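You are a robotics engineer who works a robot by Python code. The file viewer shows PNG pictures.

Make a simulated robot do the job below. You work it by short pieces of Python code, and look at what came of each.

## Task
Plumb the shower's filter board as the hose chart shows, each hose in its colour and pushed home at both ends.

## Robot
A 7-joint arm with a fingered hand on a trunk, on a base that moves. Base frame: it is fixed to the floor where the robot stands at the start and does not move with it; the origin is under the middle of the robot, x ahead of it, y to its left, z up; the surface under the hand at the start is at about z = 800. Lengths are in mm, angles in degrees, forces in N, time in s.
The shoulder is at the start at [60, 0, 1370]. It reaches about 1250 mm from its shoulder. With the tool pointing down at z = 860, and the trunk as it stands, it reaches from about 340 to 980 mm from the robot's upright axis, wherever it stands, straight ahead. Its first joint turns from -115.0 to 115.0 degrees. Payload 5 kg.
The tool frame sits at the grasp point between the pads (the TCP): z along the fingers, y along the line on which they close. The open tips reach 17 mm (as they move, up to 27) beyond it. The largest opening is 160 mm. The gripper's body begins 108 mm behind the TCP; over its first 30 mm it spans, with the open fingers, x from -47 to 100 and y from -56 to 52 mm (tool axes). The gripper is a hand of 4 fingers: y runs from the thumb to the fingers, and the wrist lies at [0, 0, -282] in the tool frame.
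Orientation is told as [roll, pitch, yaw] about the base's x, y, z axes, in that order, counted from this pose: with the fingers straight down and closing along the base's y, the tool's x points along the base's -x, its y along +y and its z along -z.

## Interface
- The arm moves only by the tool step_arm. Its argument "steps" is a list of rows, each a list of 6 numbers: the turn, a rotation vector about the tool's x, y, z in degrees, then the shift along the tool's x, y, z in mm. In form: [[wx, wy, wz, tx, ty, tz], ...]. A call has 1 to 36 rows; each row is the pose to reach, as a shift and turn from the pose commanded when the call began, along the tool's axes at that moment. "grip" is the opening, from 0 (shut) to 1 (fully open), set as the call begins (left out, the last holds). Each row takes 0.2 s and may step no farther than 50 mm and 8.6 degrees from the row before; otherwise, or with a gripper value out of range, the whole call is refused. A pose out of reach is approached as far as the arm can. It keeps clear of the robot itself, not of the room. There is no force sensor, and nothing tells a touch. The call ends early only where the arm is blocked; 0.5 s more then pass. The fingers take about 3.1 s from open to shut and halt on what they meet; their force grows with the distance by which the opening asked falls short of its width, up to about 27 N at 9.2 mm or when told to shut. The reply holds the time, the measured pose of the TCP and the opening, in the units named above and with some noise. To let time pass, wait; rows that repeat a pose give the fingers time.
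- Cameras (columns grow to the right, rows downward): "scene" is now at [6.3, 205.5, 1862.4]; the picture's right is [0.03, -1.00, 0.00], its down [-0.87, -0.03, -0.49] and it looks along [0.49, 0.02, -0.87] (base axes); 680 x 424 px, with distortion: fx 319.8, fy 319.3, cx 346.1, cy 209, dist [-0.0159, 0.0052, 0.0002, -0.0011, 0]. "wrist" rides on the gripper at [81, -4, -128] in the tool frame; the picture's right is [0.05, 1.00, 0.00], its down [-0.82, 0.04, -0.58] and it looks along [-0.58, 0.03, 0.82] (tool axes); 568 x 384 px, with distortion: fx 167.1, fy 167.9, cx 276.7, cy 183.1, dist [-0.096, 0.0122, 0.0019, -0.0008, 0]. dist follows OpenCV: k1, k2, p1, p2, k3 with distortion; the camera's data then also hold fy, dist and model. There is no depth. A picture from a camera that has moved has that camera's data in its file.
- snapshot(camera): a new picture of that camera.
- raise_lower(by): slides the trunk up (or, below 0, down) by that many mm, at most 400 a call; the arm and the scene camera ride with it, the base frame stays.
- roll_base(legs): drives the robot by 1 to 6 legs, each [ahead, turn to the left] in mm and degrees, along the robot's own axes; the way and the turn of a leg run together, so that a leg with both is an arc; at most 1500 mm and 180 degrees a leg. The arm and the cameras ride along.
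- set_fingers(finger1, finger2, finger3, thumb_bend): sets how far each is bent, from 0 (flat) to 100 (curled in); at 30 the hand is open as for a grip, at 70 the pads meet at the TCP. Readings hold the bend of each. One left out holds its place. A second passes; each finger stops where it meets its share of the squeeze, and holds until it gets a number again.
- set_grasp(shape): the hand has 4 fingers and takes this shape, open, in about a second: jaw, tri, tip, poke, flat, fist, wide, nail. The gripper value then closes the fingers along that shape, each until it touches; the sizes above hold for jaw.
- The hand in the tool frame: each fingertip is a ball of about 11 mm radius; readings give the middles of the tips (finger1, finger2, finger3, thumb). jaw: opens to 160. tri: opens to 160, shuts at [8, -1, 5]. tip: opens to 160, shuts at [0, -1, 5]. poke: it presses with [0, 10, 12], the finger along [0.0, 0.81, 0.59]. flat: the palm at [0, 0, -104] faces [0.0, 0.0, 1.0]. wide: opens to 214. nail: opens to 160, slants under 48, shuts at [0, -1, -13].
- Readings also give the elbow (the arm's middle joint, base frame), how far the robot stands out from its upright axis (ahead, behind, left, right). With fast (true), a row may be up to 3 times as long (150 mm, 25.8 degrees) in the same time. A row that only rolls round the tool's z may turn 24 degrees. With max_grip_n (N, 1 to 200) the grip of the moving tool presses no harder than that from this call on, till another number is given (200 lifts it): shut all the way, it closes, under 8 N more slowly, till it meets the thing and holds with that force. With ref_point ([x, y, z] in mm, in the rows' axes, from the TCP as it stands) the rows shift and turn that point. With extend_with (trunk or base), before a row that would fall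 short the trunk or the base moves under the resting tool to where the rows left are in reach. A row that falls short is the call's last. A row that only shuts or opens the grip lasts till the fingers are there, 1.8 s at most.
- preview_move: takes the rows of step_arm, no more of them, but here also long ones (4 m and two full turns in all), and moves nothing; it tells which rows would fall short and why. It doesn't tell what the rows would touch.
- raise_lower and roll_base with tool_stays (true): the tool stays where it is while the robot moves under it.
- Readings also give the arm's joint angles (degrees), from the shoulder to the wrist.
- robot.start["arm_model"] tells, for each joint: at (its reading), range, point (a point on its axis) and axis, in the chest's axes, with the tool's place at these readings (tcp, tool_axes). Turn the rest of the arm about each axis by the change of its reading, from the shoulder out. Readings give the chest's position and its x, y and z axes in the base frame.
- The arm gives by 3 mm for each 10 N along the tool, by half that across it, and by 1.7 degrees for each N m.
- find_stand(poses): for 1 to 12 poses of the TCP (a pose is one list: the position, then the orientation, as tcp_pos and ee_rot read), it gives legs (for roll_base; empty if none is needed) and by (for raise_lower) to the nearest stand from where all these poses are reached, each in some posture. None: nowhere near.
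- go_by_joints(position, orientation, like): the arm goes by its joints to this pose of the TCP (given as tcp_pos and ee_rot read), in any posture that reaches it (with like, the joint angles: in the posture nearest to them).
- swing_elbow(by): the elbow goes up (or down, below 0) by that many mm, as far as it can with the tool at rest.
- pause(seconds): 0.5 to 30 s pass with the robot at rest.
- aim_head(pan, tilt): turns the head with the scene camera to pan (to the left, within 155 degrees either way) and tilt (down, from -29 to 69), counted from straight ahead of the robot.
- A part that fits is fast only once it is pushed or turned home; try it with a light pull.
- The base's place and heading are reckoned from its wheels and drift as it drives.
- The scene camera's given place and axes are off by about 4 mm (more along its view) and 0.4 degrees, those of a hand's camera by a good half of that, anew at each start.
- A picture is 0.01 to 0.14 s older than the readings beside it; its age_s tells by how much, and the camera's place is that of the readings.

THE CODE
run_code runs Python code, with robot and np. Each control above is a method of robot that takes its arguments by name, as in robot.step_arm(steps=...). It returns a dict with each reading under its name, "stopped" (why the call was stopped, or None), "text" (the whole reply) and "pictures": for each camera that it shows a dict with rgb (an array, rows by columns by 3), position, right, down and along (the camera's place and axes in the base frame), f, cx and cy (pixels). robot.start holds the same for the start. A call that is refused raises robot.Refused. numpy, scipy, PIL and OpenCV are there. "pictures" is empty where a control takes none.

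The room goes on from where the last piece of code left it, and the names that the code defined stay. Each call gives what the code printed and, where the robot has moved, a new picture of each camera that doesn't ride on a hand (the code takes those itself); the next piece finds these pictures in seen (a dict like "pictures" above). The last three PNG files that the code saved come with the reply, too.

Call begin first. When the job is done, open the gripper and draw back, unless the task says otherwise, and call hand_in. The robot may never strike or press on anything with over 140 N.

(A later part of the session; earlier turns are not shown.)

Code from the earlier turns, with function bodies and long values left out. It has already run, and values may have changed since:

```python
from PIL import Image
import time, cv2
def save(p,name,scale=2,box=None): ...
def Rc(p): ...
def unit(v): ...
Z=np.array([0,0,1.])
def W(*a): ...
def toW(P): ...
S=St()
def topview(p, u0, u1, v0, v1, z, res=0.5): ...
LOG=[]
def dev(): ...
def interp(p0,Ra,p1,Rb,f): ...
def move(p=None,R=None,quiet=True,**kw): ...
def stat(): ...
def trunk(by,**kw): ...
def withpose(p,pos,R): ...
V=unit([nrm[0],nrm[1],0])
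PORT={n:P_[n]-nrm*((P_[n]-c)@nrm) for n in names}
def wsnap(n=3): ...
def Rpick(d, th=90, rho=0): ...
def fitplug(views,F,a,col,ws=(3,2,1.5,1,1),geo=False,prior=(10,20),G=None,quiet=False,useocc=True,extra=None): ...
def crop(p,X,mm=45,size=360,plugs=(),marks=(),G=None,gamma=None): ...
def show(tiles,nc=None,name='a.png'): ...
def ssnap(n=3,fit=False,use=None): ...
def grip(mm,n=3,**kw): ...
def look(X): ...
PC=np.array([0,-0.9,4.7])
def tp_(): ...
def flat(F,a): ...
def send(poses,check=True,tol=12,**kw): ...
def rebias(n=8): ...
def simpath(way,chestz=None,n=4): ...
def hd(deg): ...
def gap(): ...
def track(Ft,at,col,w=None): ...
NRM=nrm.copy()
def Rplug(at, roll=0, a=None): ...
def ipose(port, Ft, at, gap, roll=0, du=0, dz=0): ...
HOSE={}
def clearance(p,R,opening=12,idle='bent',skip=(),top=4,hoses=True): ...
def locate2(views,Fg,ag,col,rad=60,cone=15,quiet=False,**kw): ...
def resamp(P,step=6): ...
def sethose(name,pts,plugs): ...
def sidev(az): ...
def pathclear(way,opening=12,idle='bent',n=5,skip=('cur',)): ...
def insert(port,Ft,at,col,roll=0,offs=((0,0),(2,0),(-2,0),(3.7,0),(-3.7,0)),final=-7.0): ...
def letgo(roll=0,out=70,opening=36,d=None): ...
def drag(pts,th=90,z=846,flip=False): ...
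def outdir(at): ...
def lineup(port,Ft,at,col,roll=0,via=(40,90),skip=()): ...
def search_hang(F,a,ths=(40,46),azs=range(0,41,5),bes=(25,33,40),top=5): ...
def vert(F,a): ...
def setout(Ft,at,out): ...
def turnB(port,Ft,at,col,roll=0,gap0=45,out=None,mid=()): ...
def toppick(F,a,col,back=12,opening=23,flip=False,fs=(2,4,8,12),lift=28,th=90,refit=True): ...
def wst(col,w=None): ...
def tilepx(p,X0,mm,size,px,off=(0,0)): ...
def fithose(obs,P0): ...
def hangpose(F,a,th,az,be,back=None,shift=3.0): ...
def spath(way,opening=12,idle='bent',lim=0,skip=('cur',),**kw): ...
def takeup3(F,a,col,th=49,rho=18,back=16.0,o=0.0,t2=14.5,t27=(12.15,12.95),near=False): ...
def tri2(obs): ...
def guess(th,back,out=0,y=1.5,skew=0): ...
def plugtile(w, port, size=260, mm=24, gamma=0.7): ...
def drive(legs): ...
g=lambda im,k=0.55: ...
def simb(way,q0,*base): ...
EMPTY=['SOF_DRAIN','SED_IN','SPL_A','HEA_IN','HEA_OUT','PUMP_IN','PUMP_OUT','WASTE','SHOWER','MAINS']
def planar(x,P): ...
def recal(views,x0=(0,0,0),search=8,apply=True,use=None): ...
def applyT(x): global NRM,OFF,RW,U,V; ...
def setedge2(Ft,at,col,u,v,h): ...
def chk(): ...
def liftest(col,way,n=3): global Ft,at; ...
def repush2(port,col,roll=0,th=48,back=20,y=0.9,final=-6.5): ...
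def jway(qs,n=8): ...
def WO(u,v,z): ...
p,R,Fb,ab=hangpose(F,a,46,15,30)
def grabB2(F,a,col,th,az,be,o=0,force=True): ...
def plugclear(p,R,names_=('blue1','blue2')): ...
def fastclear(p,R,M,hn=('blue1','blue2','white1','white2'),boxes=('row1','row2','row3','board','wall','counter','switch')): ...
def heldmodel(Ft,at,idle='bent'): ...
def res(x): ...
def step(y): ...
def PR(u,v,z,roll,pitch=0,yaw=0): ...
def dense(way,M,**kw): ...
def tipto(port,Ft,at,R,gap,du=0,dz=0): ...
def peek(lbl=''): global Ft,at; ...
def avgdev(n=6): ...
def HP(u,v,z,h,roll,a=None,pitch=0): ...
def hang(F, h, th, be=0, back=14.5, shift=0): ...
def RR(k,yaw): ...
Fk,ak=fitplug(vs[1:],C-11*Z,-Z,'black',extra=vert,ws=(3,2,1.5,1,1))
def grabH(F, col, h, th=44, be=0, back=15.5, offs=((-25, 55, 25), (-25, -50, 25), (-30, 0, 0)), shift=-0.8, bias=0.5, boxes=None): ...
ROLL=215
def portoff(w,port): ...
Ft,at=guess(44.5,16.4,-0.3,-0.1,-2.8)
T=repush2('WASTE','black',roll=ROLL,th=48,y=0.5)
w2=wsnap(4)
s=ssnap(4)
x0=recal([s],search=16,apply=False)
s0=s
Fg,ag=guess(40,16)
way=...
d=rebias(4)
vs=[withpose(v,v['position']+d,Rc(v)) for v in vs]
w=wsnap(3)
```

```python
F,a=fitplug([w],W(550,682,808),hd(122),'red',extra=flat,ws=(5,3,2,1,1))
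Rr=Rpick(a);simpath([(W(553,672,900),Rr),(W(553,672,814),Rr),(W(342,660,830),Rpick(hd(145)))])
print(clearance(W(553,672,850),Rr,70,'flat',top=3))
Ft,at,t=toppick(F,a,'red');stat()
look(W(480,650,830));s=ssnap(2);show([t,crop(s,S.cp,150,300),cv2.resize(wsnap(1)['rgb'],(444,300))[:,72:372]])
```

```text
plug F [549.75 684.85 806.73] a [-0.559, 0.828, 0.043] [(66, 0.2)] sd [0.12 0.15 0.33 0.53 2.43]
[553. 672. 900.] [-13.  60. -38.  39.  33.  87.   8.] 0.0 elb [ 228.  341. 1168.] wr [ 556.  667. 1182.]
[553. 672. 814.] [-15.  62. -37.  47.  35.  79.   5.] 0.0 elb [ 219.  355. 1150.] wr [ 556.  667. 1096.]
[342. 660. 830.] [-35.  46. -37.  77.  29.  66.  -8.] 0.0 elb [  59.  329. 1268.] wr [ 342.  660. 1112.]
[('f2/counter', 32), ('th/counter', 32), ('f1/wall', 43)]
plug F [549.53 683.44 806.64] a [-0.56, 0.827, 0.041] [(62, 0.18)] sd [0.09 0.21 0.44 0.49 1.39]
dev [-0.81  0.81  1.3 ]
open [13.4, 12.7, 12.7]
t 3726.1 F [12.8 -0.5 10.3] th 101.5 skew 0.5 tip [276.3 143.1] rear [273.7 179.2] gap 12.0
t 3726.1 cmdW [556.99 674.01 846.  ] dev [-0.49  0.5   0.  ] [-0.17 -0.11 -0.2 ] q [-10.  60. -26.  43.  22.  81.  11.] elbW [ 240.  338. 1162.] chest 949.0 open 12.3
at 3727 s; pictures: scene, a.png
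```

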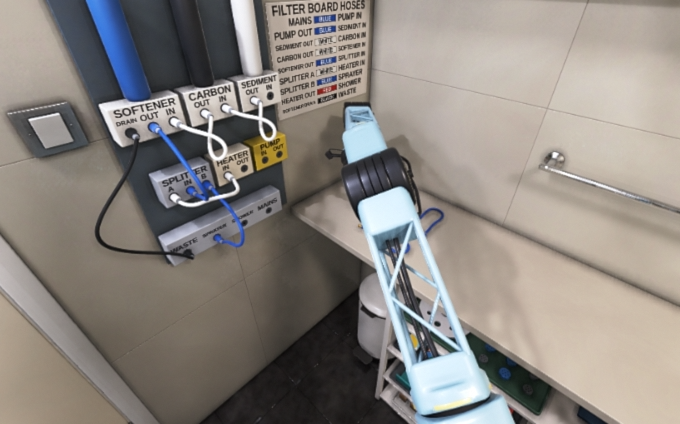

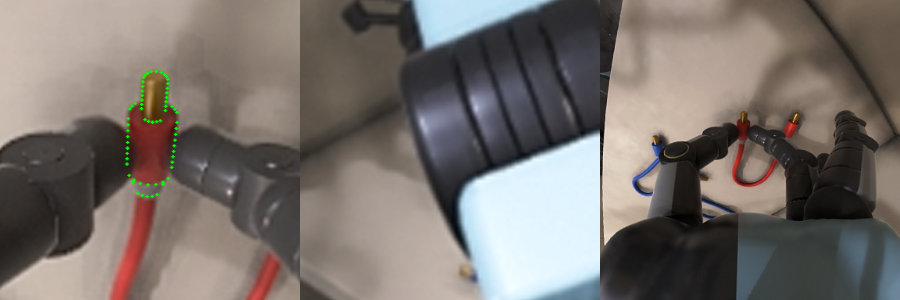

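```python
print(pathclear([(W(u,v,846),Rpick(hd(h))) for u,v,h in ((490,678,142),(410,672,150),(343,660,148))]))
drag([(490,678,142),(410,672,150),(343,660,148)]);stat()
w=wsnap(2);Ft,at,t=track(Ft,at,'red',w);Image.fromarray(topview(w,280,620,500,820,804,0.6)).save('b.png')
F,a=setedge2(Ft,at,'red',343,660,148)
```

```text
('f2/counter', 28)
t 3734.0 cmdW [343. 660. 846.] dev [ 0.47 -0.16 -0.3 ] [ 0.17 -0.11  0.11] q [-26.  42. -21.  77.  16.  64.  -3.] elbW [ 104.  299. 1295.] chest 947.6 open 12.2
t 3734.0 F [12.8 -0.5 10.4] th 101.6 skew 0.8 tip [276.4 143. ] rear [273.6 179.1] gap 12.0
plug F [331.43 665.84 798.65] a [-0.86, 0.503, -0.091] [(57, 0.5), (62, 0.27), (65, 0.26)] sd [0.09 0.1  0.21 0.46 0.72]
t 3749.2 cmdW [347.46 655.2  850.18] dev [0.76 0.09 0.42] [ 0.17 -0.    0.18] q [ 10.  36.  10. 102.  71.  45. -80.] elbW [ 249.  169. 1329.] chest 948.0 open 90.5
at 3749 s; pictures: scene, b.png, a.png
```

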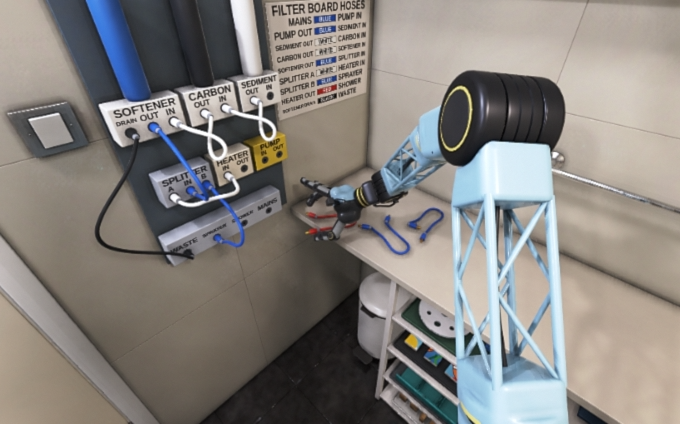

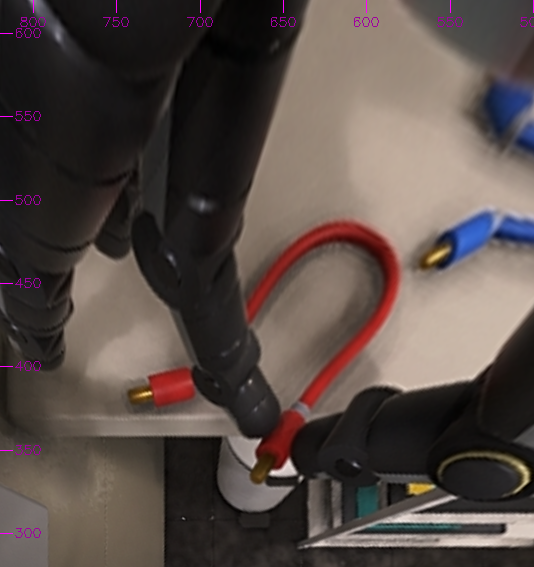

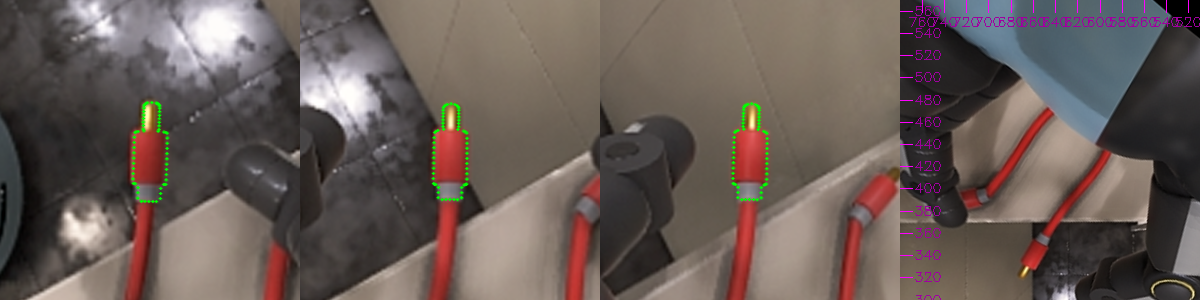

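```python
Ft,at=takeup3(F,a,'red',th=46);stat()
```

```text
[('f3/counter', 0), ('f2/counter', 3), ('th/counter', 20)]
o 0.0 dev -0.6 open 15.6 gap 15.2 waist 14.2 | [13.9, 13.4, 13.2, 13.1, 12.9] 12.6 11.5
t 3764.9 F [11.9 -0.5 13.7] th 43.4 skew 0.1 tip [275.9 141.4] rear [274.  187.3] gap 11.5
t 3764.9 cmdW [347.62 656.14 803.88] dev [ 0.06  0.33 -0.68] [0.33 0.11 0.02] q [  1.  41.   1.  92.  55.  53. -54.] elbW [ 240.  225. 1297.] chest 947.5 open 12.6
at 3765 s; pictures: scene, b.png
```

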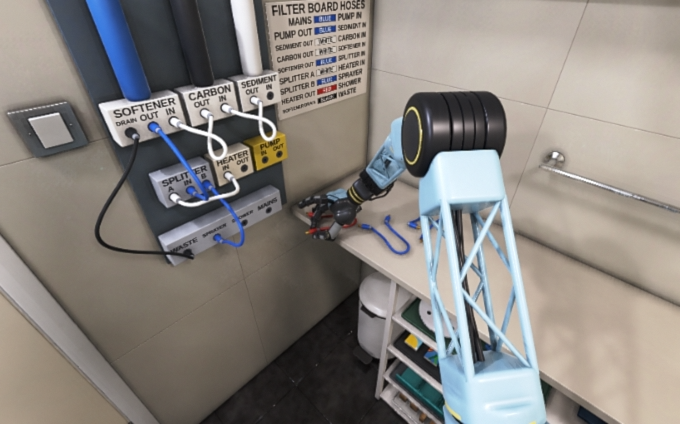

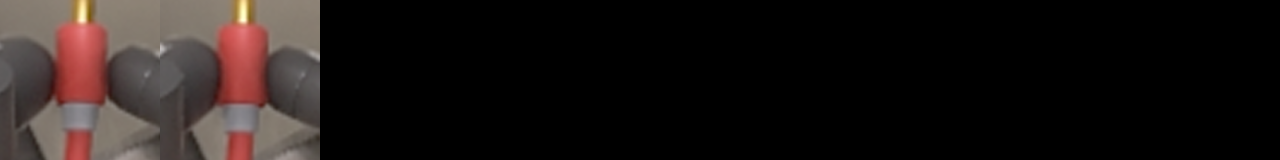

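```python
Ft,at=guess(45,15.5,-0.3,0.6,0)
way=[(S.cp+W(5,0,22),S.cR.copy()),HP(400,690,870,135,80,at),HP(435,720,915,115,42,at),HP(450,728,950,105,12,at),HP(450,728,1010,102,8,at),HP(450,720,1060,100,8,at)]
simpath(way);print(dense(way,heldmodel(Ft,at),hn=('white2',),boxes=('row2','row3','board','wall','counter','backwall')))
look(W(450,650,900))
```

```text
[353. 656. 826.] [  1.  40.   1.  91.  53.  54. -51.] 0.0 elb [ 238.  218. 1304.] wr [ 474.  512. 1036.]
[400. 690. 870.] [  3.  49.  -0.  68.  48.  75. -10.] 0.0 elb [ 281.  252. 1240.] wr [ 565.  573. 1066.]
[435. 720. 915.] [ 6. 62. -0. 44. 58. 95. 35.] 0.0 elb [ 337.  277. 1140.] wr [ 653.  602. 1048.]
[450. 728. 950.] [  9.  68.   1.  40.  76. 102.  61.] 0.0 elb [ 364.  274. 1093.] wr [690. 586. 991.]
[ 450.  728. 1010.] [  9.  63.   2.  44.  79. 101.  66.] 0.0 elb [ 356.  262. 1132.] wr [ 684.  574. 1038.]
[ 450.  720. 1060.] [ 10.  59.   2.  47.  80. 100.  67.] 0.0 elb [ 346.  247. 1171.] wr [ 679.  558. 1088.]
[[205.   3.]
 [204.  18.]
 [251.  13.]
 [260.  18.]
 [235.  42.]
 [206.  48.]]
at 3766 s; pictures: scene
```

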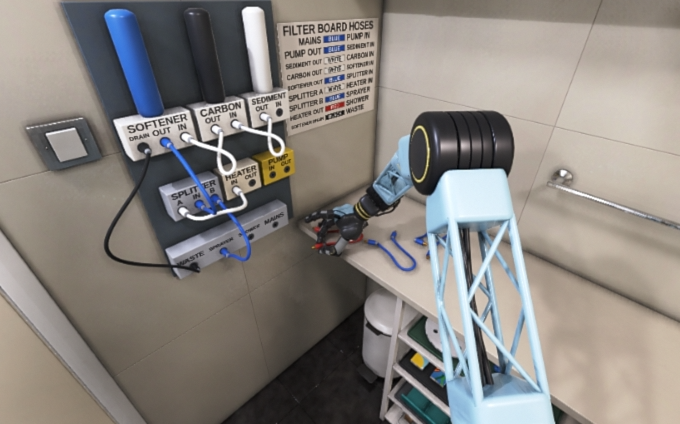

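```python
liftest('red',way)
```

```text
('f3/counter', 5)
12.6 11.5 ; 12.7 11.5 ; 12.7 11.5 ; 12.7 11.5 ; 12.9 11.5 ; 12.9 11.5 ; 
t 3782.5 F [12.5 -1.  13.5] th 48.9 skew -2.8 tip [274.7 140.4] rear [275.1 187.4] gap 11.5
     12.9 waist 12.4
t 3786.2 F [12.8 -1.1 12.7] th 48.7 skew -3.4 tip [274.5 140.3] rear [275.3 187.6] gap 11.5
     12.9 waist 12.3
t 3791.1 F [13.  -1.3 12.4] th 50.7 skew -6.3 tip [273.6 140.2] rear [276.8 187.7] gap 11.5
     12.9 waist 12.4
t 3795.0 F [13.  -1.2 12.4] th 50.9 skew -6.1 tip [273.6 140.2] rear [276.8 187.7] gap 11.5
     12.9 waist 12.2
t 3797.4 cmdW [ 450.  720. 1060.] dev [-0.17  0.81 -0.3 ] [ 0.05 -0.19 -0.09] q [11. 58.  6. 48. 77. 98. 67.] elbW [ 352.  239. 1172.] chest 948.4 open 12.9
at 3798 s; pictures: scene, a.png
```

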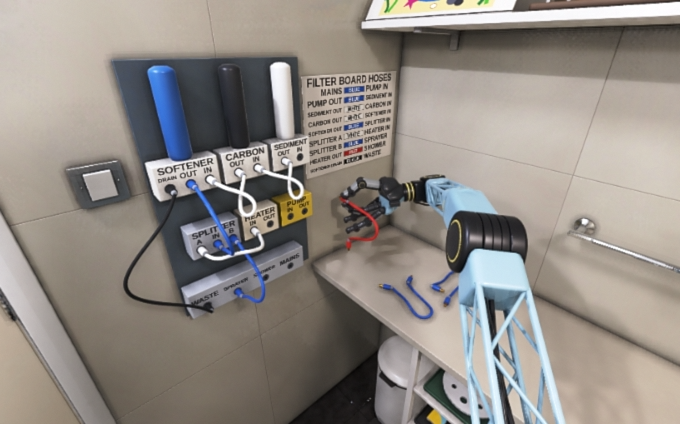

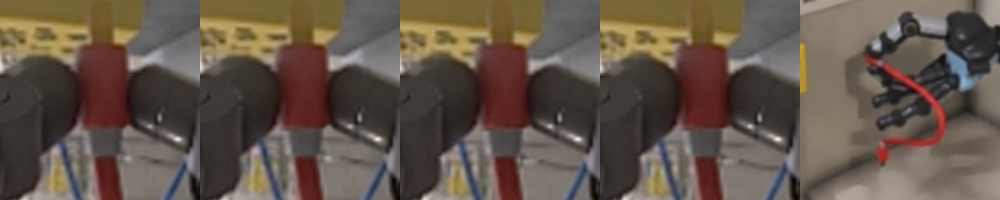

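```python
Ft=setout(Ft,at,-0.3);ROLL=8
for r_ in (0,8,16): print(r_,clearance(*ipose('HEA_OUT',Ft,at,-1,r_),top=4))
look(WO(220,740,1020))
way=[(WO(400,680,1055),Rplug(at,ROLL))];spath(way,vmax=10,wmax=3,hold=0);chk()
Ft2,at2,t=lineup('HEA_OUT',Ft,at,'red',ROLL,via=(50,75));show(t+[crop(S.s,WO(200,720,980),150,300)]);portoff(S.w,'HEA_OUT');stat()
```

```text
0 [('th/row2', -1), ('f2/row2', 3), ('f1/row3', 9), ('cam/row2', 18)]
8 [('th/row2', -1), ('f2/row2', 3), ('f1/row3', 13), ('cam/row2', 17)]
16 [('th/row2', -1), ('f2/row2', 3), ('cam/row2', 16), ('f1/row3', 18)]
path ('th/white2', 22) home [('th/row2', -1), ('f2/row2', 3), ('f1/row3', 13)]
t 3809.7 ports 1 3 xw [-0.2  -0.94  0.81 -0.09 -0.08 -0.18] F [13.8 -1.4 12.8] th 54.9 skew -5.9 back 15.9 out -1.4 open 12.9
HEA_OUT [0.1 0.  0.1] rms 0.20 ell 0.16 rad 11.2 view [-0.92  0.36 -0.16]
t 3809.7 cmdW [ 204.25  721.03 1051.19] dev [-1.01 -0.5  -0.59] [-0.06  0.08  0.24] q [ 1. 35.  7. 91. 82. 77. 55.] elbW [ 212.  198. 1331.] chest 947.6 open 12.9
at 3810 s; pictures: scene, a.png
```

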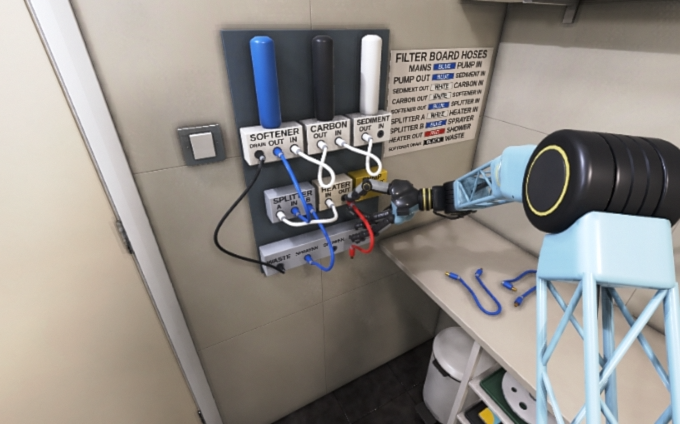

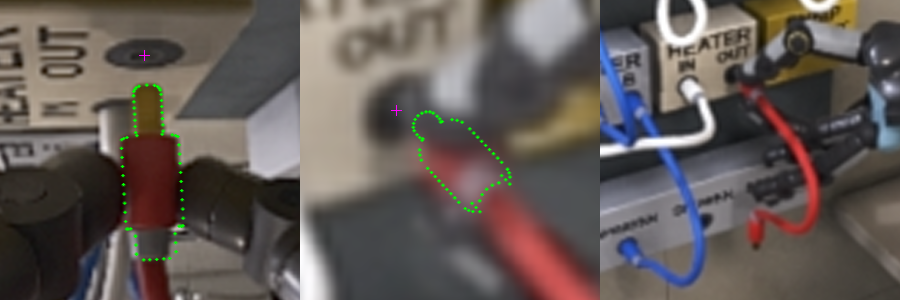

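```python
Ft,at=guess(53,15.9,-0.3,-0.7,-3.5);Ft[1]=-1.9
print(clearance(*ipose('HEA_OUT',Ft,at,-1,ROLL),top=4))
o=insert('HEA_OUT',Ft,at,'red',ROLL);stat()
T=repush2('HEA_OUT','red',roll=ROLL,th=48,y=0.5)
letgo(ROLL,out=72);stat()
w2=wsnap(4)
show(T+[plugtile(w2,n,300) for n in ('HEA_OUT','HEA_IN')]);save(w2,'b.png',2)
```

```text
[('th/row2', 1), ('f2/row2', 4), ('f1/row3', 12), ('cam/row2', 13)]
try (0, 0) [1.3 2.8]
try (2, 0) [1.2 2.9]
try (-2, 0) [0.7 0.4 1.2]
lag [3.5 4.2 4.6 3.7 4.2 5.5 6.8] rot [0.27 0.15 0.62] open 13.3
pull lag -1.4
t 3835.8 cmdW [ 202.58  745.96 1049.59] dev [-0.2  -0.85 -0.39] [0.05 0.19 0.21] q [-0. 39.  7. 85. 82. 79. 55.] elbW [ 222.  222. 1312.] chest 947.2 open 13.2
('f1/row3', -1) [('th/row2', 7), ('f2/row2', 7), ('f1/row3', 14)]
Traceback (most recent call last):
  File "code230", line 5, in repush2
    move(S.cp-NRM*4,None,vmax=3,hold=0);move(p,R,vmax=4,wmax=3,hold=3);w0=wsnap(4)
                                        ~~~~^^^^^^^^^^^^^^^^^^^^^^^^^^
  File "code12", line 36, in move
    ok=path([(p,R)],**kw)
  File "code12", line 31, in path
    if not send(poses[:m],**kw): return False
           ~~~~^^^^^^^^^^^^^^^^
  File "code32", line 11, in send
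    msg='OFF %s %s %s %s'%(toW(d),toW(a),r.get('stopped'),[l for l in r['text'].split('\n') if 'short' in l or 'block' in l]); sync(); raise Halt(msg)
                                                                                                                                       ^^^^^^^^^^^^^^^
Halt: OFF [-7.36 -1.3   9.49] [1.17 0.08 0.63] None []
at 3841 s; pictures: scene
```

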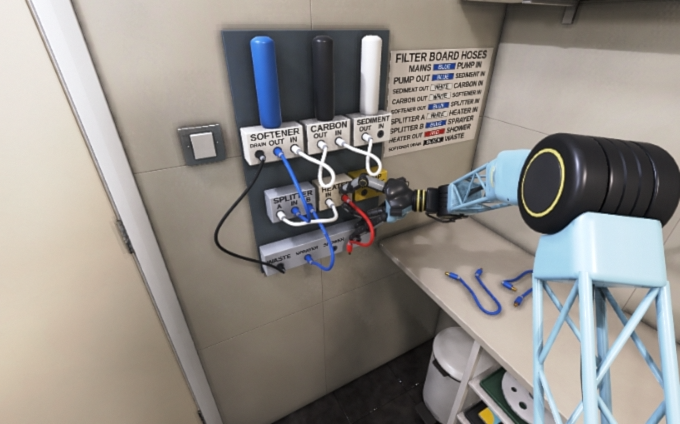

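```python
Fg_,ag_=guess(48,20,0,0.5);pc_,Rc_=ipose('HEA_OUT',Fg_,ag_,0,ROLL)
w=wsnap(3);s=ssnap(3);print(tp_())
print('tips W',[toW(S.p+S.R@t_).round() for t_ in S.tips])
S.cp,S.cR=pc_.copy(),Rc_.copy();stat()
show([cv2.resize((255*(w['rgb']/255.)**0.7).astype(np.uint8),(852,576)),crop(s,WO(230,740,980),130,576)])
```

```text
[30.2, 122.5, -13.1] [-0.9, 24.2, 7.3] [-29.8, 119.5, -9.8] [-0.5, -27.8, 3.7] open 27.2 bend [3.0, 63.0, 5.0, 63.0]
tips W [array([244., 756., 943.]), array([ 195.,  744., 1035.]), array([201., 714., 939.]), array([ 190.,  741., 1087.])]
t 3841.3 cmdW [ 204.55  740.8  1050.21] dev [-7.36 -1.3   9.49] [1.17 0.08 0.63] q [ 1. 36.  9. 91. 88. 76. 47.] elbW [ 215.  209. 1323.] chest 946.4 open 27.2
at 3842 s; pictures: a.png
```

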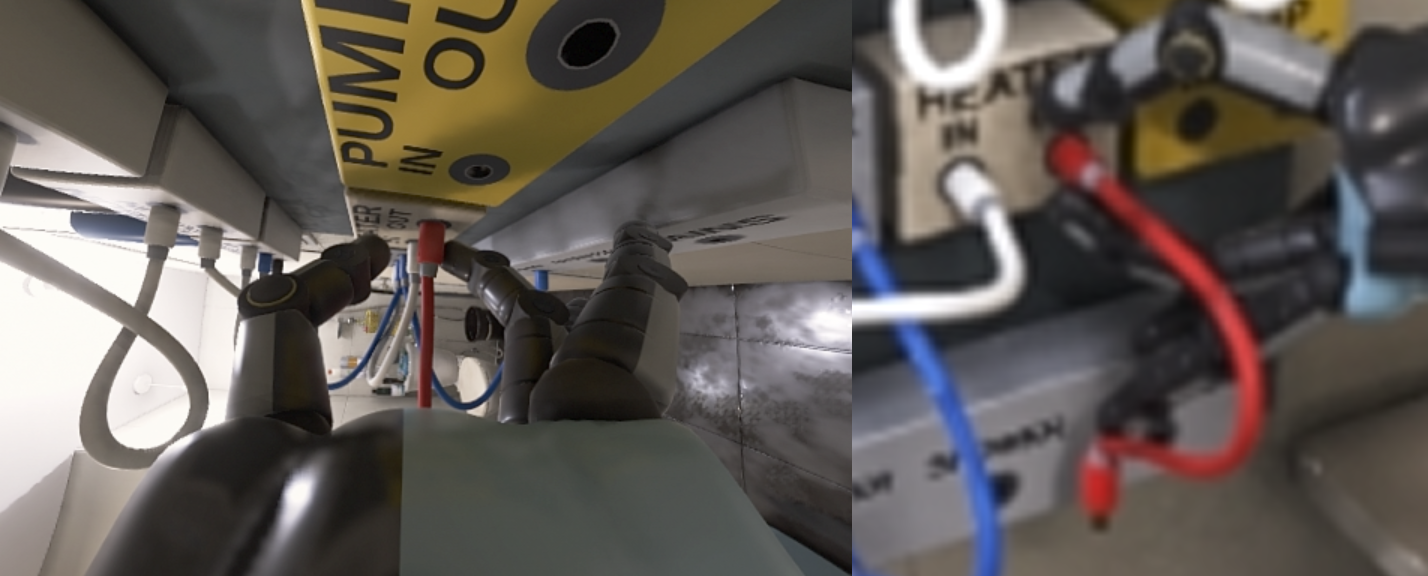

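```python
for dd in (W(0,-6,5),W(0,-7,0),W(0,-7,-2)):
    send([(S.cp+dd*f,S.cR) for f in (0.3,0.65,1,1,1,1)],tol=16);print(toW(dev()[0]),toW(dev()[1]),S.r['bend'])
w=wsnap(3);s=ssnap(3);stat()
show([cv2.resize((255*(w['rgb']/255.)**0.7).astype(np.uint8),(852,576)),crop(s,WO(230,740,980),130,576)])
```

```text
[-0.44 -0.55 -0.71] [0.11 0.09 0.05] [1.0, 63.0, 5.0, 63.0]
[ 0.58 -0.74 -1.41] [0.11 0.09 0.05] [1.0, 63.0, 5.0, 63.0]
[ 0.25 -0.14 -0.81] [0.11 0.09 0.05] [1.0, 63.0, 5.0, 63.0]
t 3846.8 cmdW [ 204.55  720.8  1053.21] dev [ 0.25 -0.14 -0.81] [0.11 0.09 0.05] q [ 2. 35.  8. 94. 87. 76. 47.] elbW [ 215.  197. 1331.] chest 946.4 open 27.1
at 3847 s; pictures: scene, a.png
```

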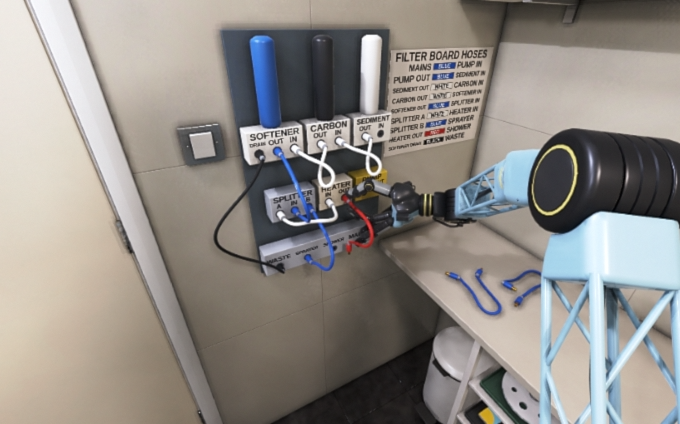

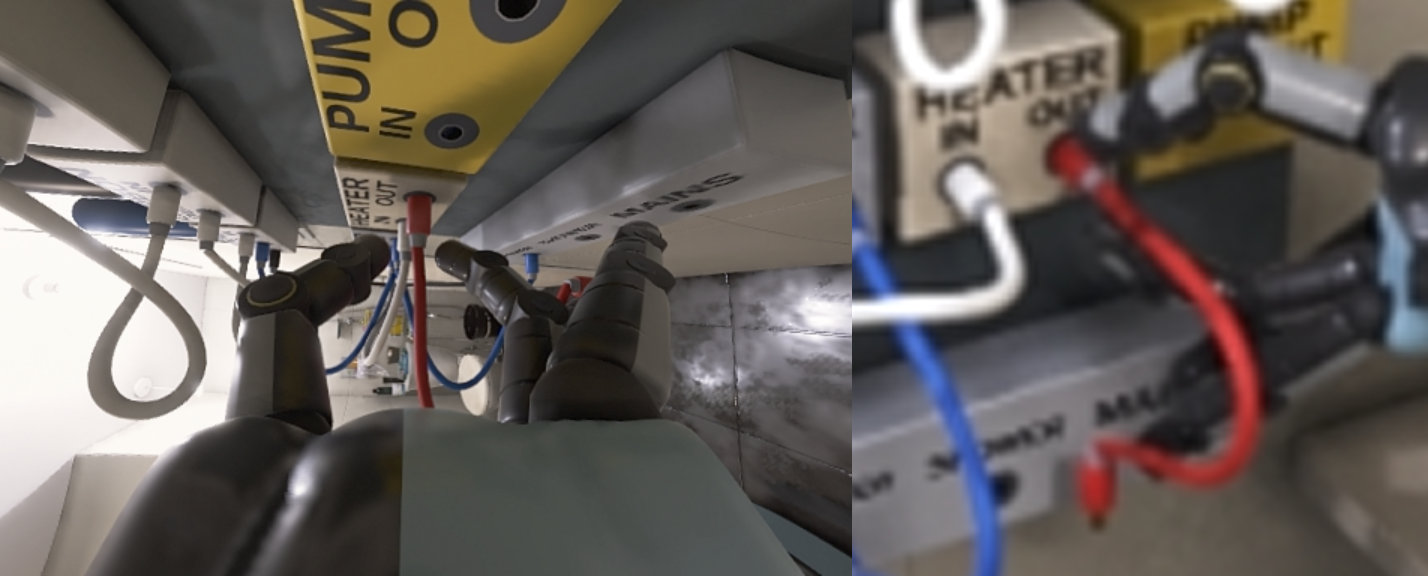

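```python
def rpopts(port,rolls,ths=(38,44),skip=('cur',)):
    for th in ths:
        for r_ in rolls:
            Fg_,ag_=guess(th,20,0,0.5);p,R=ipose(port,Fg_,ag_,0,r_)
            print(th,r_,[c for c in clearance(p,R,27,'both',skip=skip,top=6)][:5])
rpopts('HEA_OUT',(10,25,35,45))
```

```text
38 10 [('f1/row3', 5), ('th/row2', 7), ('f2/row2', 7), ('th/white3', 31), ('f3/row3', 31)]
38 25 [('th/row2', 7), ('f2/row2', 7), ('f1/row3', 14), ('th/white2', 22), ('th/white3', 25)]
38 35 [('th/row2', 7), ('f2/row2', 7), ('th/white2', 15), ('th/white3', 20), ('f1/row2', 22)]
38 45 [('th/white2', 7), ('th/row2', 7), ('f2/row2', 7), ('palm/white2', 9), ('f1/row2', 11)]
44 10 [('f1/row3', 1), ('th/row2', 7), ('f2/row2', 7), ('th/white3', 31), ('th/white2', 33)]
44 25 [('th/row2', 7), ('f2/row2', 7), ('f1/row3', 11), ('th/white2', 23), ('th/white3', 25)]
44 35 [('th/row2', 7), ('f2/row2', 7), ('th/white2', 14), ('f1/row2', 18), ('th/white3', 21)]
44 45 [('th/white2', 4), ('th/row2', 7), ('f2/row2', 7), ('palm/white2', 8), ('f1/row2', 9)]
at 3847 s; pictures: none, as the robot has not moved
```

```python
ROLL=27
T=repush2('HEA_OUT','red',roll=ROLL,th=42,y=0.5)
letgo(ROLL,out=72,opening=32);stat()
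w2=wsnap(4)
show(T+[plugtile(w2,n,300) for n in ('HEA_OUT','HEA_IN')]);save(w2,'b.png',2)
```

```text
('th/row2', 7) [('th/row2', 7), ('f2/row2', 7), ('th/white2', 22)]
open [16.5, 14.8, 14.2, 13.8, 13.4]
waist 14.1 lag [1.7, 1.5, 2.5, 3.1] pull -3.1 13.7
t 3869.8 cmdW [ 255.34  692.16 1077.18] dev [ 0.26 -1.43 -0.08] [-0.04  0.03  0.05] q [ 2. 27.  3. 96. 81. 68. 40.] elbW [ 181.  153. 1374.] chest 947.5 open 30.2
at 3870 s; pictures: scene, a.png, b.png
```

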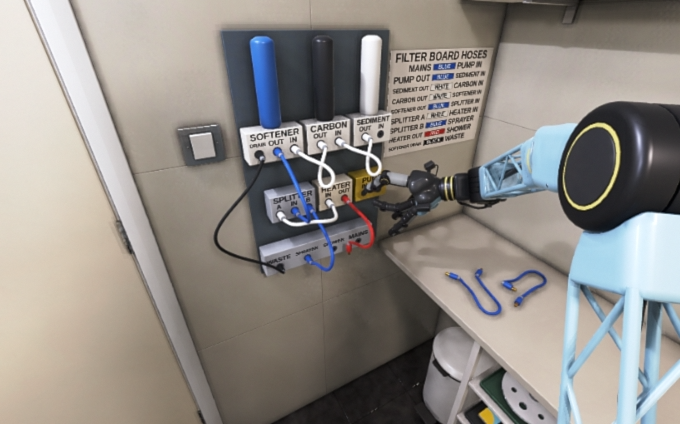

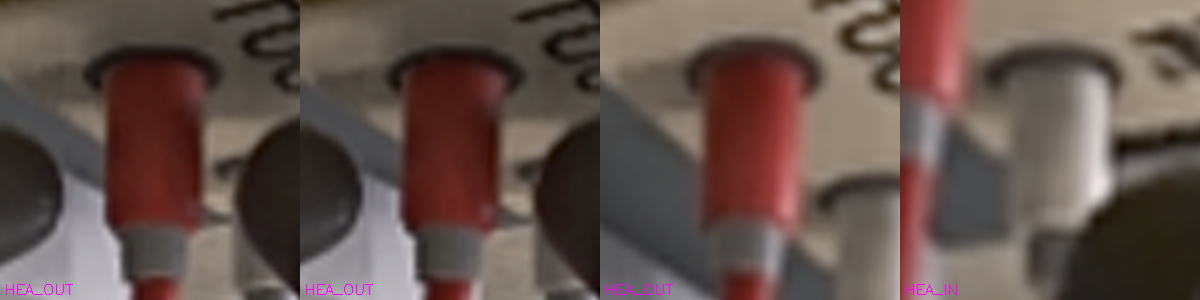

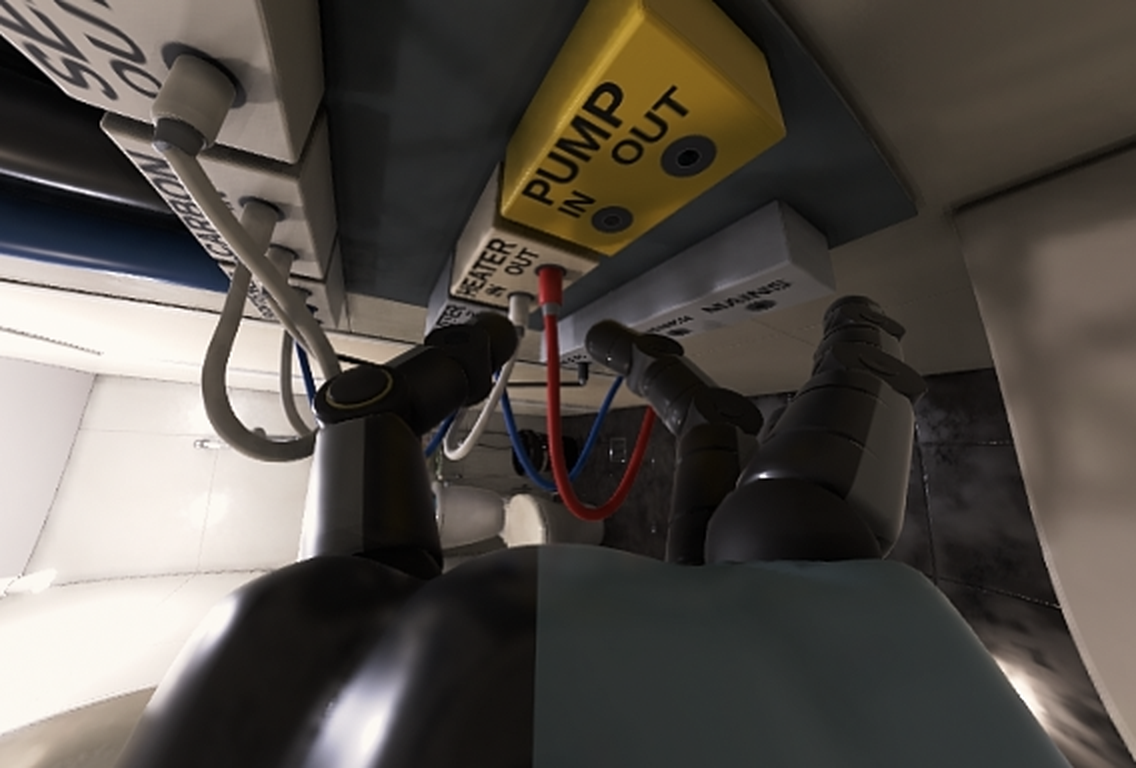

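```python
EMPTY[:]=[n for n in EMPTY if n!='HEA_OUT']
Fg,ag=guess(46,16);grip(36,1)
vs=[]
for u,v,z,h,roll in ((300,660,1010,95,25),(290,620,960,100,30),(270,560,970,70,40)):
    spath([(WO(u,v,z),Rplug(ag,roll,hd(h)))],36,'flat',vmax=15,hold=5,lim=10);vs.append(wsnap(3))
s=ssnap(4,True,EMPTY);stat()
Fb=locate2(vs+[s],WO(200,715,880),-Z,'red',rad=50,cone=5,extra=vert);F,a=Fb
show([crop(q,F+Z*50,110,350,[(F,a)],gamma=0.7) for q in vs+[s]])
```

```text
fitcam 3 rms 0.061 [-0.2  -0.05  0.18  0.02  0.02 -0.11]
t 3878.3 cmdW [271.7  568.86 970.  ] dev [ 1.71 -0.73 -1.4 ] [ 0.06 -0.06  0.21] q [  3.  16.   0. 123.  92.  50.  18.] elbW [ 130.   79. 1419.] chest 947.2 open 35.0
Traceback (most recent call last):
  File "code327", line 7, in <module>
    Fb=locate2(vs+[s],WO(200,715,880),-Z,'red',rad=50,cone=5,extra=vert);F,a=Fb
  File "code78", line 15, in locate2
    if best[1] is None: raise Halt('no stem')
                        ^^^^^^^^^^^^^^^^^^^^^
Halt: no stem
at 3878 s; pictures: scene
```

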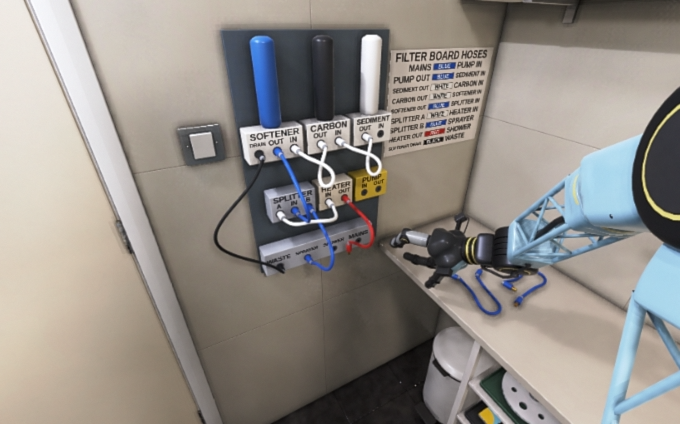

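```python
X=WO(205,715,930)
show([crop(q,X,130,380,gamma=0.7) for q in vs+[s]])
```

```text
at 3878 s; pictures: a.png
```

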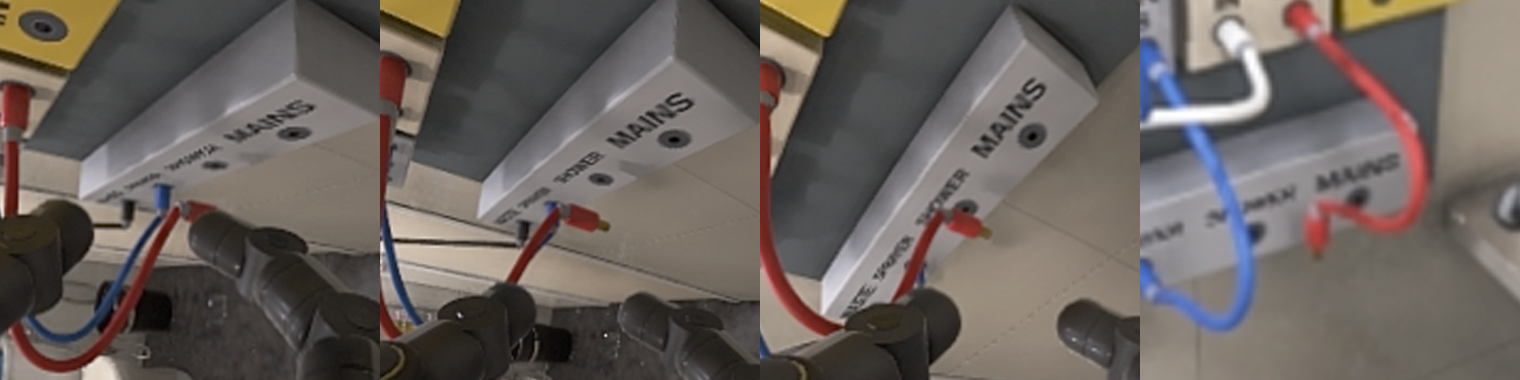

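```python
def tp(q,px,i,X=X,mm=130,size=380): return tilepx(q,X,mm,size,px,(i*size,0))
C=tri2([(vs[1],tp(vs[1],(583,218),1)),(vs[2],tp(vs[2],(964,224),2)),(s,tp(s,(1316,232),3))]);print(toW(C))
F,a=fitplug(vs[1:]+[s],C-11*Z,-Z,'red',extra=vert,ws=(4,3,2,1.5,1,1))
A0=PORT['HEA_OUT']-NRM*31;B0=F+31*Z
obs=[(vs[0],[tp(vs[0],u,0) for u in((12,140),(10,215),(12,310),(30,352),(65,365),(100,340),(140,275),(178,208))]),(s,[tp(s,u,3) for u in((1310,35),(1355,80),(1400,125),(1420,175),(1412,218),(1385,228),(1350,215),(1320,205))])]
P=fithose(obs,[A0]+[WO(*x) for x in((201,670,1043),(201,615,1020),(201,595,970),(201,625,935),(200,675,922))]+[B0]);print((toW(P)).round())
sethose('cur',P,[(PORT['HEA_OUT'],NRM),(F,a)])
search_hang(F,a,ths=(40,46),azs=range(0,51,5),bes=(0,12,22,30))
```

```text
[190.52 714.24 907.59]
plug F [191.58 713.48 899.25] a [-0.004, 0.003, -1.0] [(61, 0.12), (62, 0.19), (51, 0.22)] sd [0.16 0.18 0.22 0.56 0.45]
hose rms 0.62 len 294.0
[[ 201.  733. 1050.]
 [ 197.  671. 1044.]
 [ 200.  613. 1026.]
 [ 192.  602. 1000.]
 [ 184.  624.  973.]
 [ 189.  672.  950.]
 [ 192.  713.  930.]]
(40, 10, 22, [('th/row3', 2), ('f2/cur', 2), ('f3/cur', 3)], [('f3/cur', 1), ('th/row3', 7)])
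(46, 15, 22, [('th/row3', 2), ('f2/cur', 2), ('f3/cur', 5)], [('f3/cur', 3), ('th/row3', 7)])
(40, 0, 30, [('f2/cur', 1), ('th/row3', 6), ('th/cur', 6)], [('th/row3', 10), ('f3/cur', 19)])
(40, 5, 30, [('f2/cur', 1), ('th/cur', 6), ('th/row3', 6)], [('th/row3', 11), ('f3/cur', 13)])
(40, 10, 30, [('f2/cur', 1), ('th/cur', 6), ('th/row3', 7)], [('f3/cur', 8), ('th/row3', 12)])
at 3878 s; pictures: none, as the robot has not moved
```

```python
def search2(F,a,P,ths=(40,46,52),azs=range(0,46,5),bes=(15,22,28),top=6):
    keep=HOSE['cur'];Q=resamp(P);Q=Q[np.linalg.norm(Q-(F-31*a),axis=1)>12];HOSE['cur']=(Q,np.full(len(Q),3.8));l=[]
    for be in bes:
        for th in ths:
            for az in azs:
                p,R,_,_=hangpose(F,a,th,az,be);c=clearance(p,R,30,'flat',top=3);c2=clearance(p,R,12,'bent',top=2)
                l.append((min(c[0][1],c2[0][1]+1)+0.2*min(c[1][1],15)-0.1*be,th,az,be,c,c2))
    HOSE['cur']=keep;l.sort(key=lambda x:-x[0])
    for x in l[:top]: print(x[1:])
search2(F,a,P)
```

```text
(52, 20, 28, [('th/row3', 8), ('f3/cur', 14), ('th/cur', 20)], [('f3/cur', 11), ('th/row3', 12)])
(52, 25, 28, [('f3/cur', 8), ('th/row3', 10), ('th/cur', 19)], [('f3/cur', 7), ('th/cur', 14)])
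(46, 15, 28, [('th/row3', 7), ('f3/cur', 12), ('th/cur', 20)], [('f3/cur', 8), ('th/row3', 11)])
(40, 5, 28, [('th/row3', 6), ('f3/cur', 15), ('th/cur', 20)], [('th/row3', 9), ('f3/cur', 11)])
(46, 10, 28, [('th/row3', 6), ('f3/cur', 17), ('th/cur', 20)], [('th/row3', 10), ('f3/cur', 13)])
(52, 15, 28, [('th/row3', 6), ('f3/cur', 19), ('th/cur', 20)], [('th/row3', 10), ('th/cur', 14)])
at 3878 s; pictures: none, as the robot has not moved
```

```python
th_,az_,be_=46,13,28
p,R,Fb,ab=hangpose(F,a,th_,az_,be_);sd=sidev(az_)
way=[(WO(310,620,960),interp(S.cp,S.cR,p,R,0.5)[1]),(p+sd*75+Z*20-V*15,R)];print(pathclear(way,34,'flat',skip=()))
spath(way,34,'flat',vmax=15,wmax=5,hold=4,lim=4);views=[wsnap(4)]
for d in (sd*50+Z*40-V*25,sd*42):
    print(pathclear([(p+d,R)],34,'flat',skip=()));spath([(p+d,R)],34,'flat',vmax=10,hold=4,lim=2);views.append(wsnap(4))
F2,a2=fitplug(views+vs[1:],F,a,'red',extra=vert,ws=(3,2,1.5,1,1));F3,a3=fitplug(views,F,a,'red',extra=vert,ws=(3,2,1.5,1,1))
print(toW(F2-F),toW(F3-F));show([crop(q,F2-16*a2,40,280,[(F2,a2)],gamma=0.7) for q in views],name='b.png')
x=grabB2((F2+F3)/2,a2,'red',th_,az_,be_)
```

```text
('th/row2', 37)
('th/row2', 33)
('th/row3', 14)
plug F [192.53 712.5  898.11] a [-0.011, -0.002, -1.0] [(66, 0.18), (63, 0.12), (63, 0.23), (61, 0.29), (59, 0.27)] sd [0.19 0.18 0.12 0.51 0.48]
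plug F [192.33 712.48 897.95] a [-0.007, -0.0, -1.0] [(66, 0.19), (63, 0.08), (62, 0.2)] sd [0.45 0.38 0.22 0.52 0.52]
[ 0.95 -0.98 -1.14] [ 0.75 -1.   -1.3 ]
moved [-2.11  1.21 -0.99] dev [ 0.69 -1.29 -0.87]
open 14.5 gap 15.4 waist 14.2
at 3898 s; pictures: scene, b.png, a.png
```

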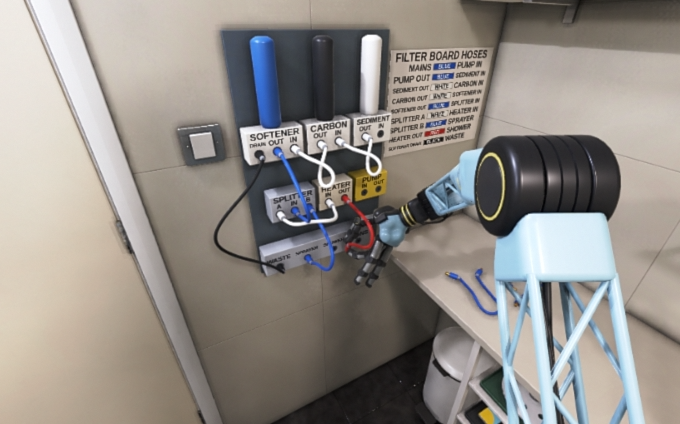

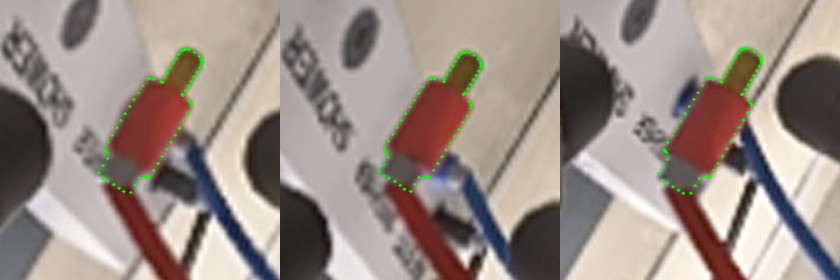

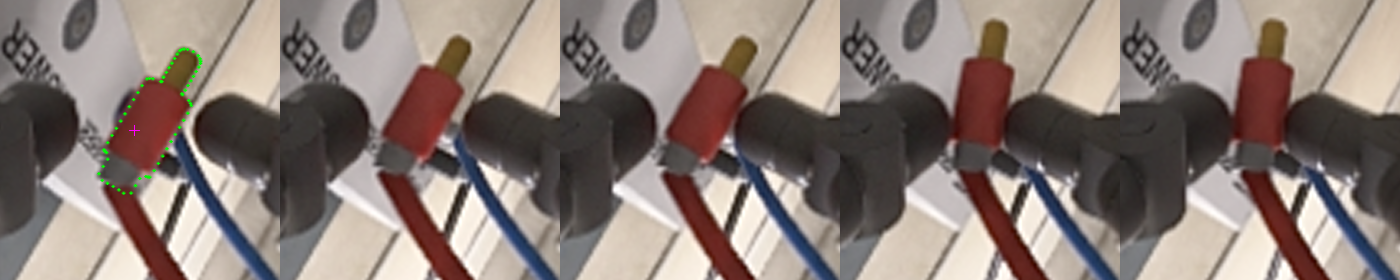

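```python
l=[]
for f in (4,8,13,20,27): grip(0,4,max_grip_n=f);l.append(wst('red')[0]);chk()
print(l,S.open,gap())
Fq,aq=guess(46,18.5,0,0.8,2);Ft,at,t=track(Fq,aq,'red');print('back',(Ft-PC)@at,'out',(Ft-PC)@outdir(at))
Ft=setout(Ft,at,0)
for r_ in (10,20,30,40): print(r_,clearance(*ipose('SHOWER',Ft,at,-1,r_),skip=('cur',),top=4))
rpopts('SHOWER',(20,30,40),ths=(44,))
show([t])
```

```text
[13.1, 12.2, 11.4, 11.5, 11.4] 12.2 12.373192834968606
t 3903.1 F [13.9  1.3 17.4] th 44.7 skew 3.5 tip [278.7 138.2] rear [274.1 183.3] gap 12.4
back 18.88178606406399 out -0.9638848977303184
10 [('f2/row3', 4), ('th/row3', 6), ('f1/row3', 35), ('f1/wall', 35)]
20 [('f2/row3', 4), ('th/row3', 6), ('f1/row3', 26), ('f1/wall', 35)]
30 [('f2/row3', 4), ('th/row3', 6), ('f1/row3', 17), ('f1/board', 34)]
40 [('f2/row3', 4), ('th/row3', 6), ('f1/row3', 7), ('f1/board', 29)]
44 20 [('th/row3', 7), ('f2/row3', 7), ('f1/row3', 31), ('cam/row3', 41), ('f1/wall', 44)]
44 30 [('th/row3', 7), ('f2/row3', 7), ('f1/row3', 23), ('f1/board', 42), ('f1/wall', 44)]
44 40 [('th/row3', 7), ('f2/row3', 7), ('f1/row3', 14), ('f1/board', 37), ('f1/wall', 44)]
at 3903 s; pictures: scene, a.png
```

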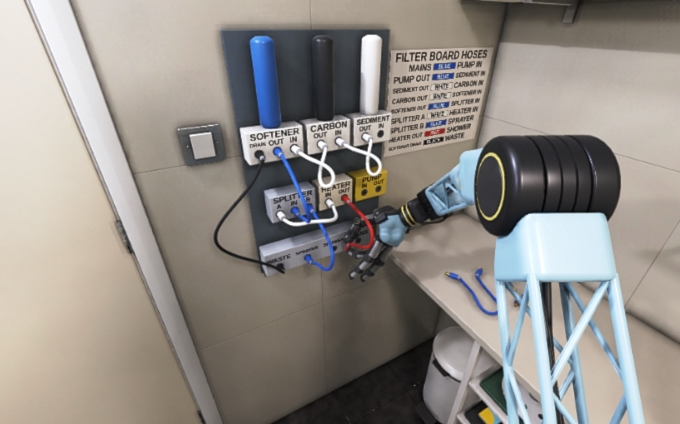

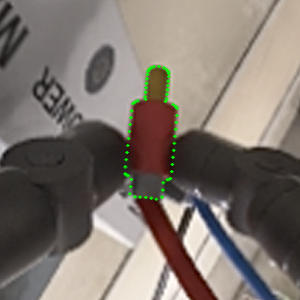

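```python
ROLL=18;Ft,at=guess(45,18.8,0.3,1.0,3.5)
Ft,at=turnB('SHOWER',Ft,at,'red',ROLL,gap0=50,out=0.3);portoff(S.w,'SHOWER');stat();print(Ft,np.degrees(np.arctan2(at[0],at[2])))
```

```text
path ('th/row3', 20) home [('f2/row3', 4), ('th/row3', 6), ('f1/row3', 28)]
t 3907.6 ports 3 2 xw [-0.09 -0.71 -0.49  0.06  0.01 -0.02] F [12.9  1.2 22.2] th 46.6 skew 3.4 back 21.5 out 3.9 open 12.0
t 3909.5 ports 3 2 xw [ 0.96 -0.31 -0.2   0.1  -0.    0.04] F [11.7  2.3 24.4] th 47.2 skew 3.3 back 22.2 out 6.5 open 12.0
SHOWER [-0.  0. -0.] rms 0.14 ell 0.04 rad 11.1 view [-0.85  0.45 -0.28]
t 3909.5 cmdW [170.84 714.84 881.2 ] dev [-0.5   0.19 -0.9 ] [0.12 0.25 0.13] q [  1.  44.  10. 101.  90.  69.  21.] elbW [ 246.  243. 1279.] chest 946.7 open 12.0
[12.92  1.76 22.67] 46.894629476982445
at 3910 s; pictures: scene, a.png
```

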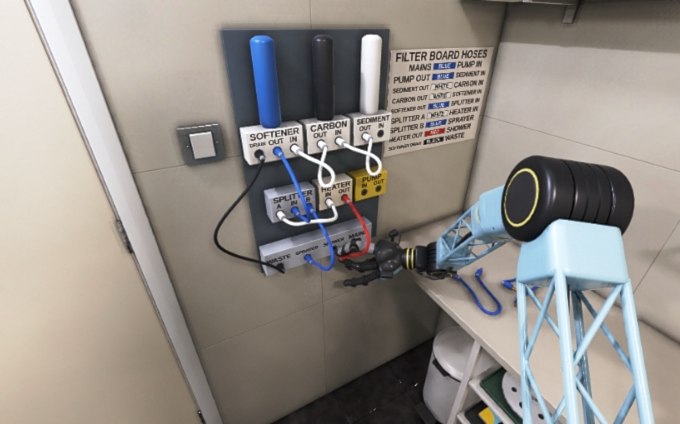

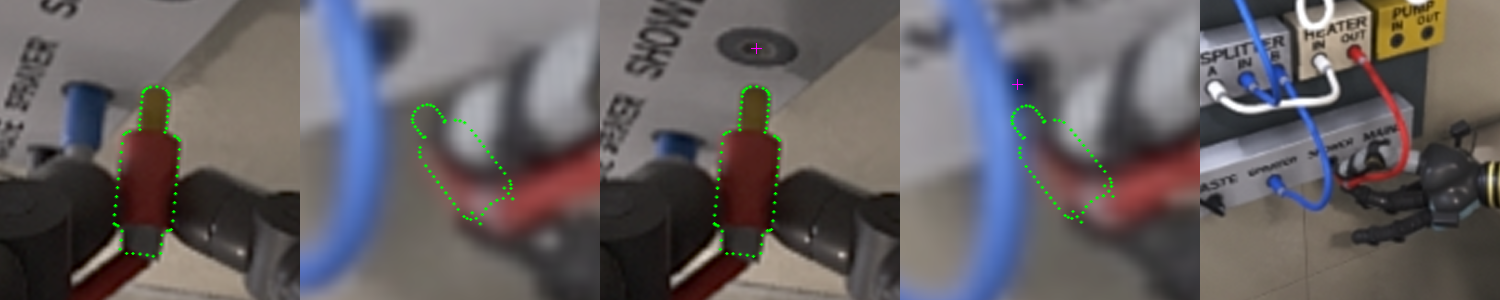

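```python
x,w=wst('red');Fq,aq=guess(46,19.3,1.2,1.0,3.4);F_,a_,t=track(Fq,aq,'red',w);print('waist',x,'back',(F_-PC)@a_,'out',(F_-PC)@outdir(a_))
# slide the estimate along the camera ray to out=+1.3
CAMt=S.cR.T@(w['position']-S.cp);r_=unit(F_-CAMt);Ft=F_+r_*(1.3-(F_-PC)@outdir(a_))/(r_@outdir(a_));at=unit(a_+aq);print(Ft,(Ft-PC)@at)
o=insert('SHOWER',Ft,at,'red',ROLL);stat()
```

```text
t 3909.5 F [13.7  1.1 17.4] th 44.0 skew 3.4 tip [278.5 138.4] rear [274.  183.4] gap 12.4
waist 9.5 back 18.754039233462787 out -0.9856055428860427
[12.65  1.2  19.67] 19.61882547545493
try (0, 0) [0.8 0.6 1.9]
lag [2.2 5.4 4.8 4.2 5.1 6.4 7.5] rot [-0.27  0.02  0.25] open 12.6
pull lag -0.4
t 3922.1 cmdW [170.31 742.39 881.19] dev [ 1.53 -2.55 -0.09] [-0.06 -0.05  0.08] q [ 0. 45. 11. 99. 91. 67. 22.] elbW [ 243.  252. 1271.] chest 946.8 open 12.5
at 3922 s; pictures: scene
```

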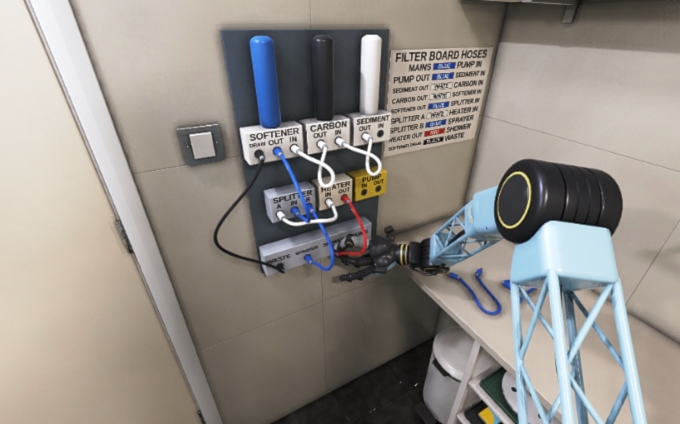

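```python
move(S.cp-NRM*2,None,vmax=2,hold=3);w=wsnap(4);print(toW(dev()[0]))
move(S.cp-NRM*3.5,None,vmax=2,hold=3);w1=wsnap(4);print('pull',toW(dev()[0]))
move(S.cp+NRM*3.5,None,vmax=2,hold=3)
show([plugtile(q,'SHOWER',400) for q in (w,w1)])
```

```text
[ 1.41 -0.8  -0.08]
pull [ 2.85  2.26 -0.27]
at 3925 s; pictures: scene, a.png
```

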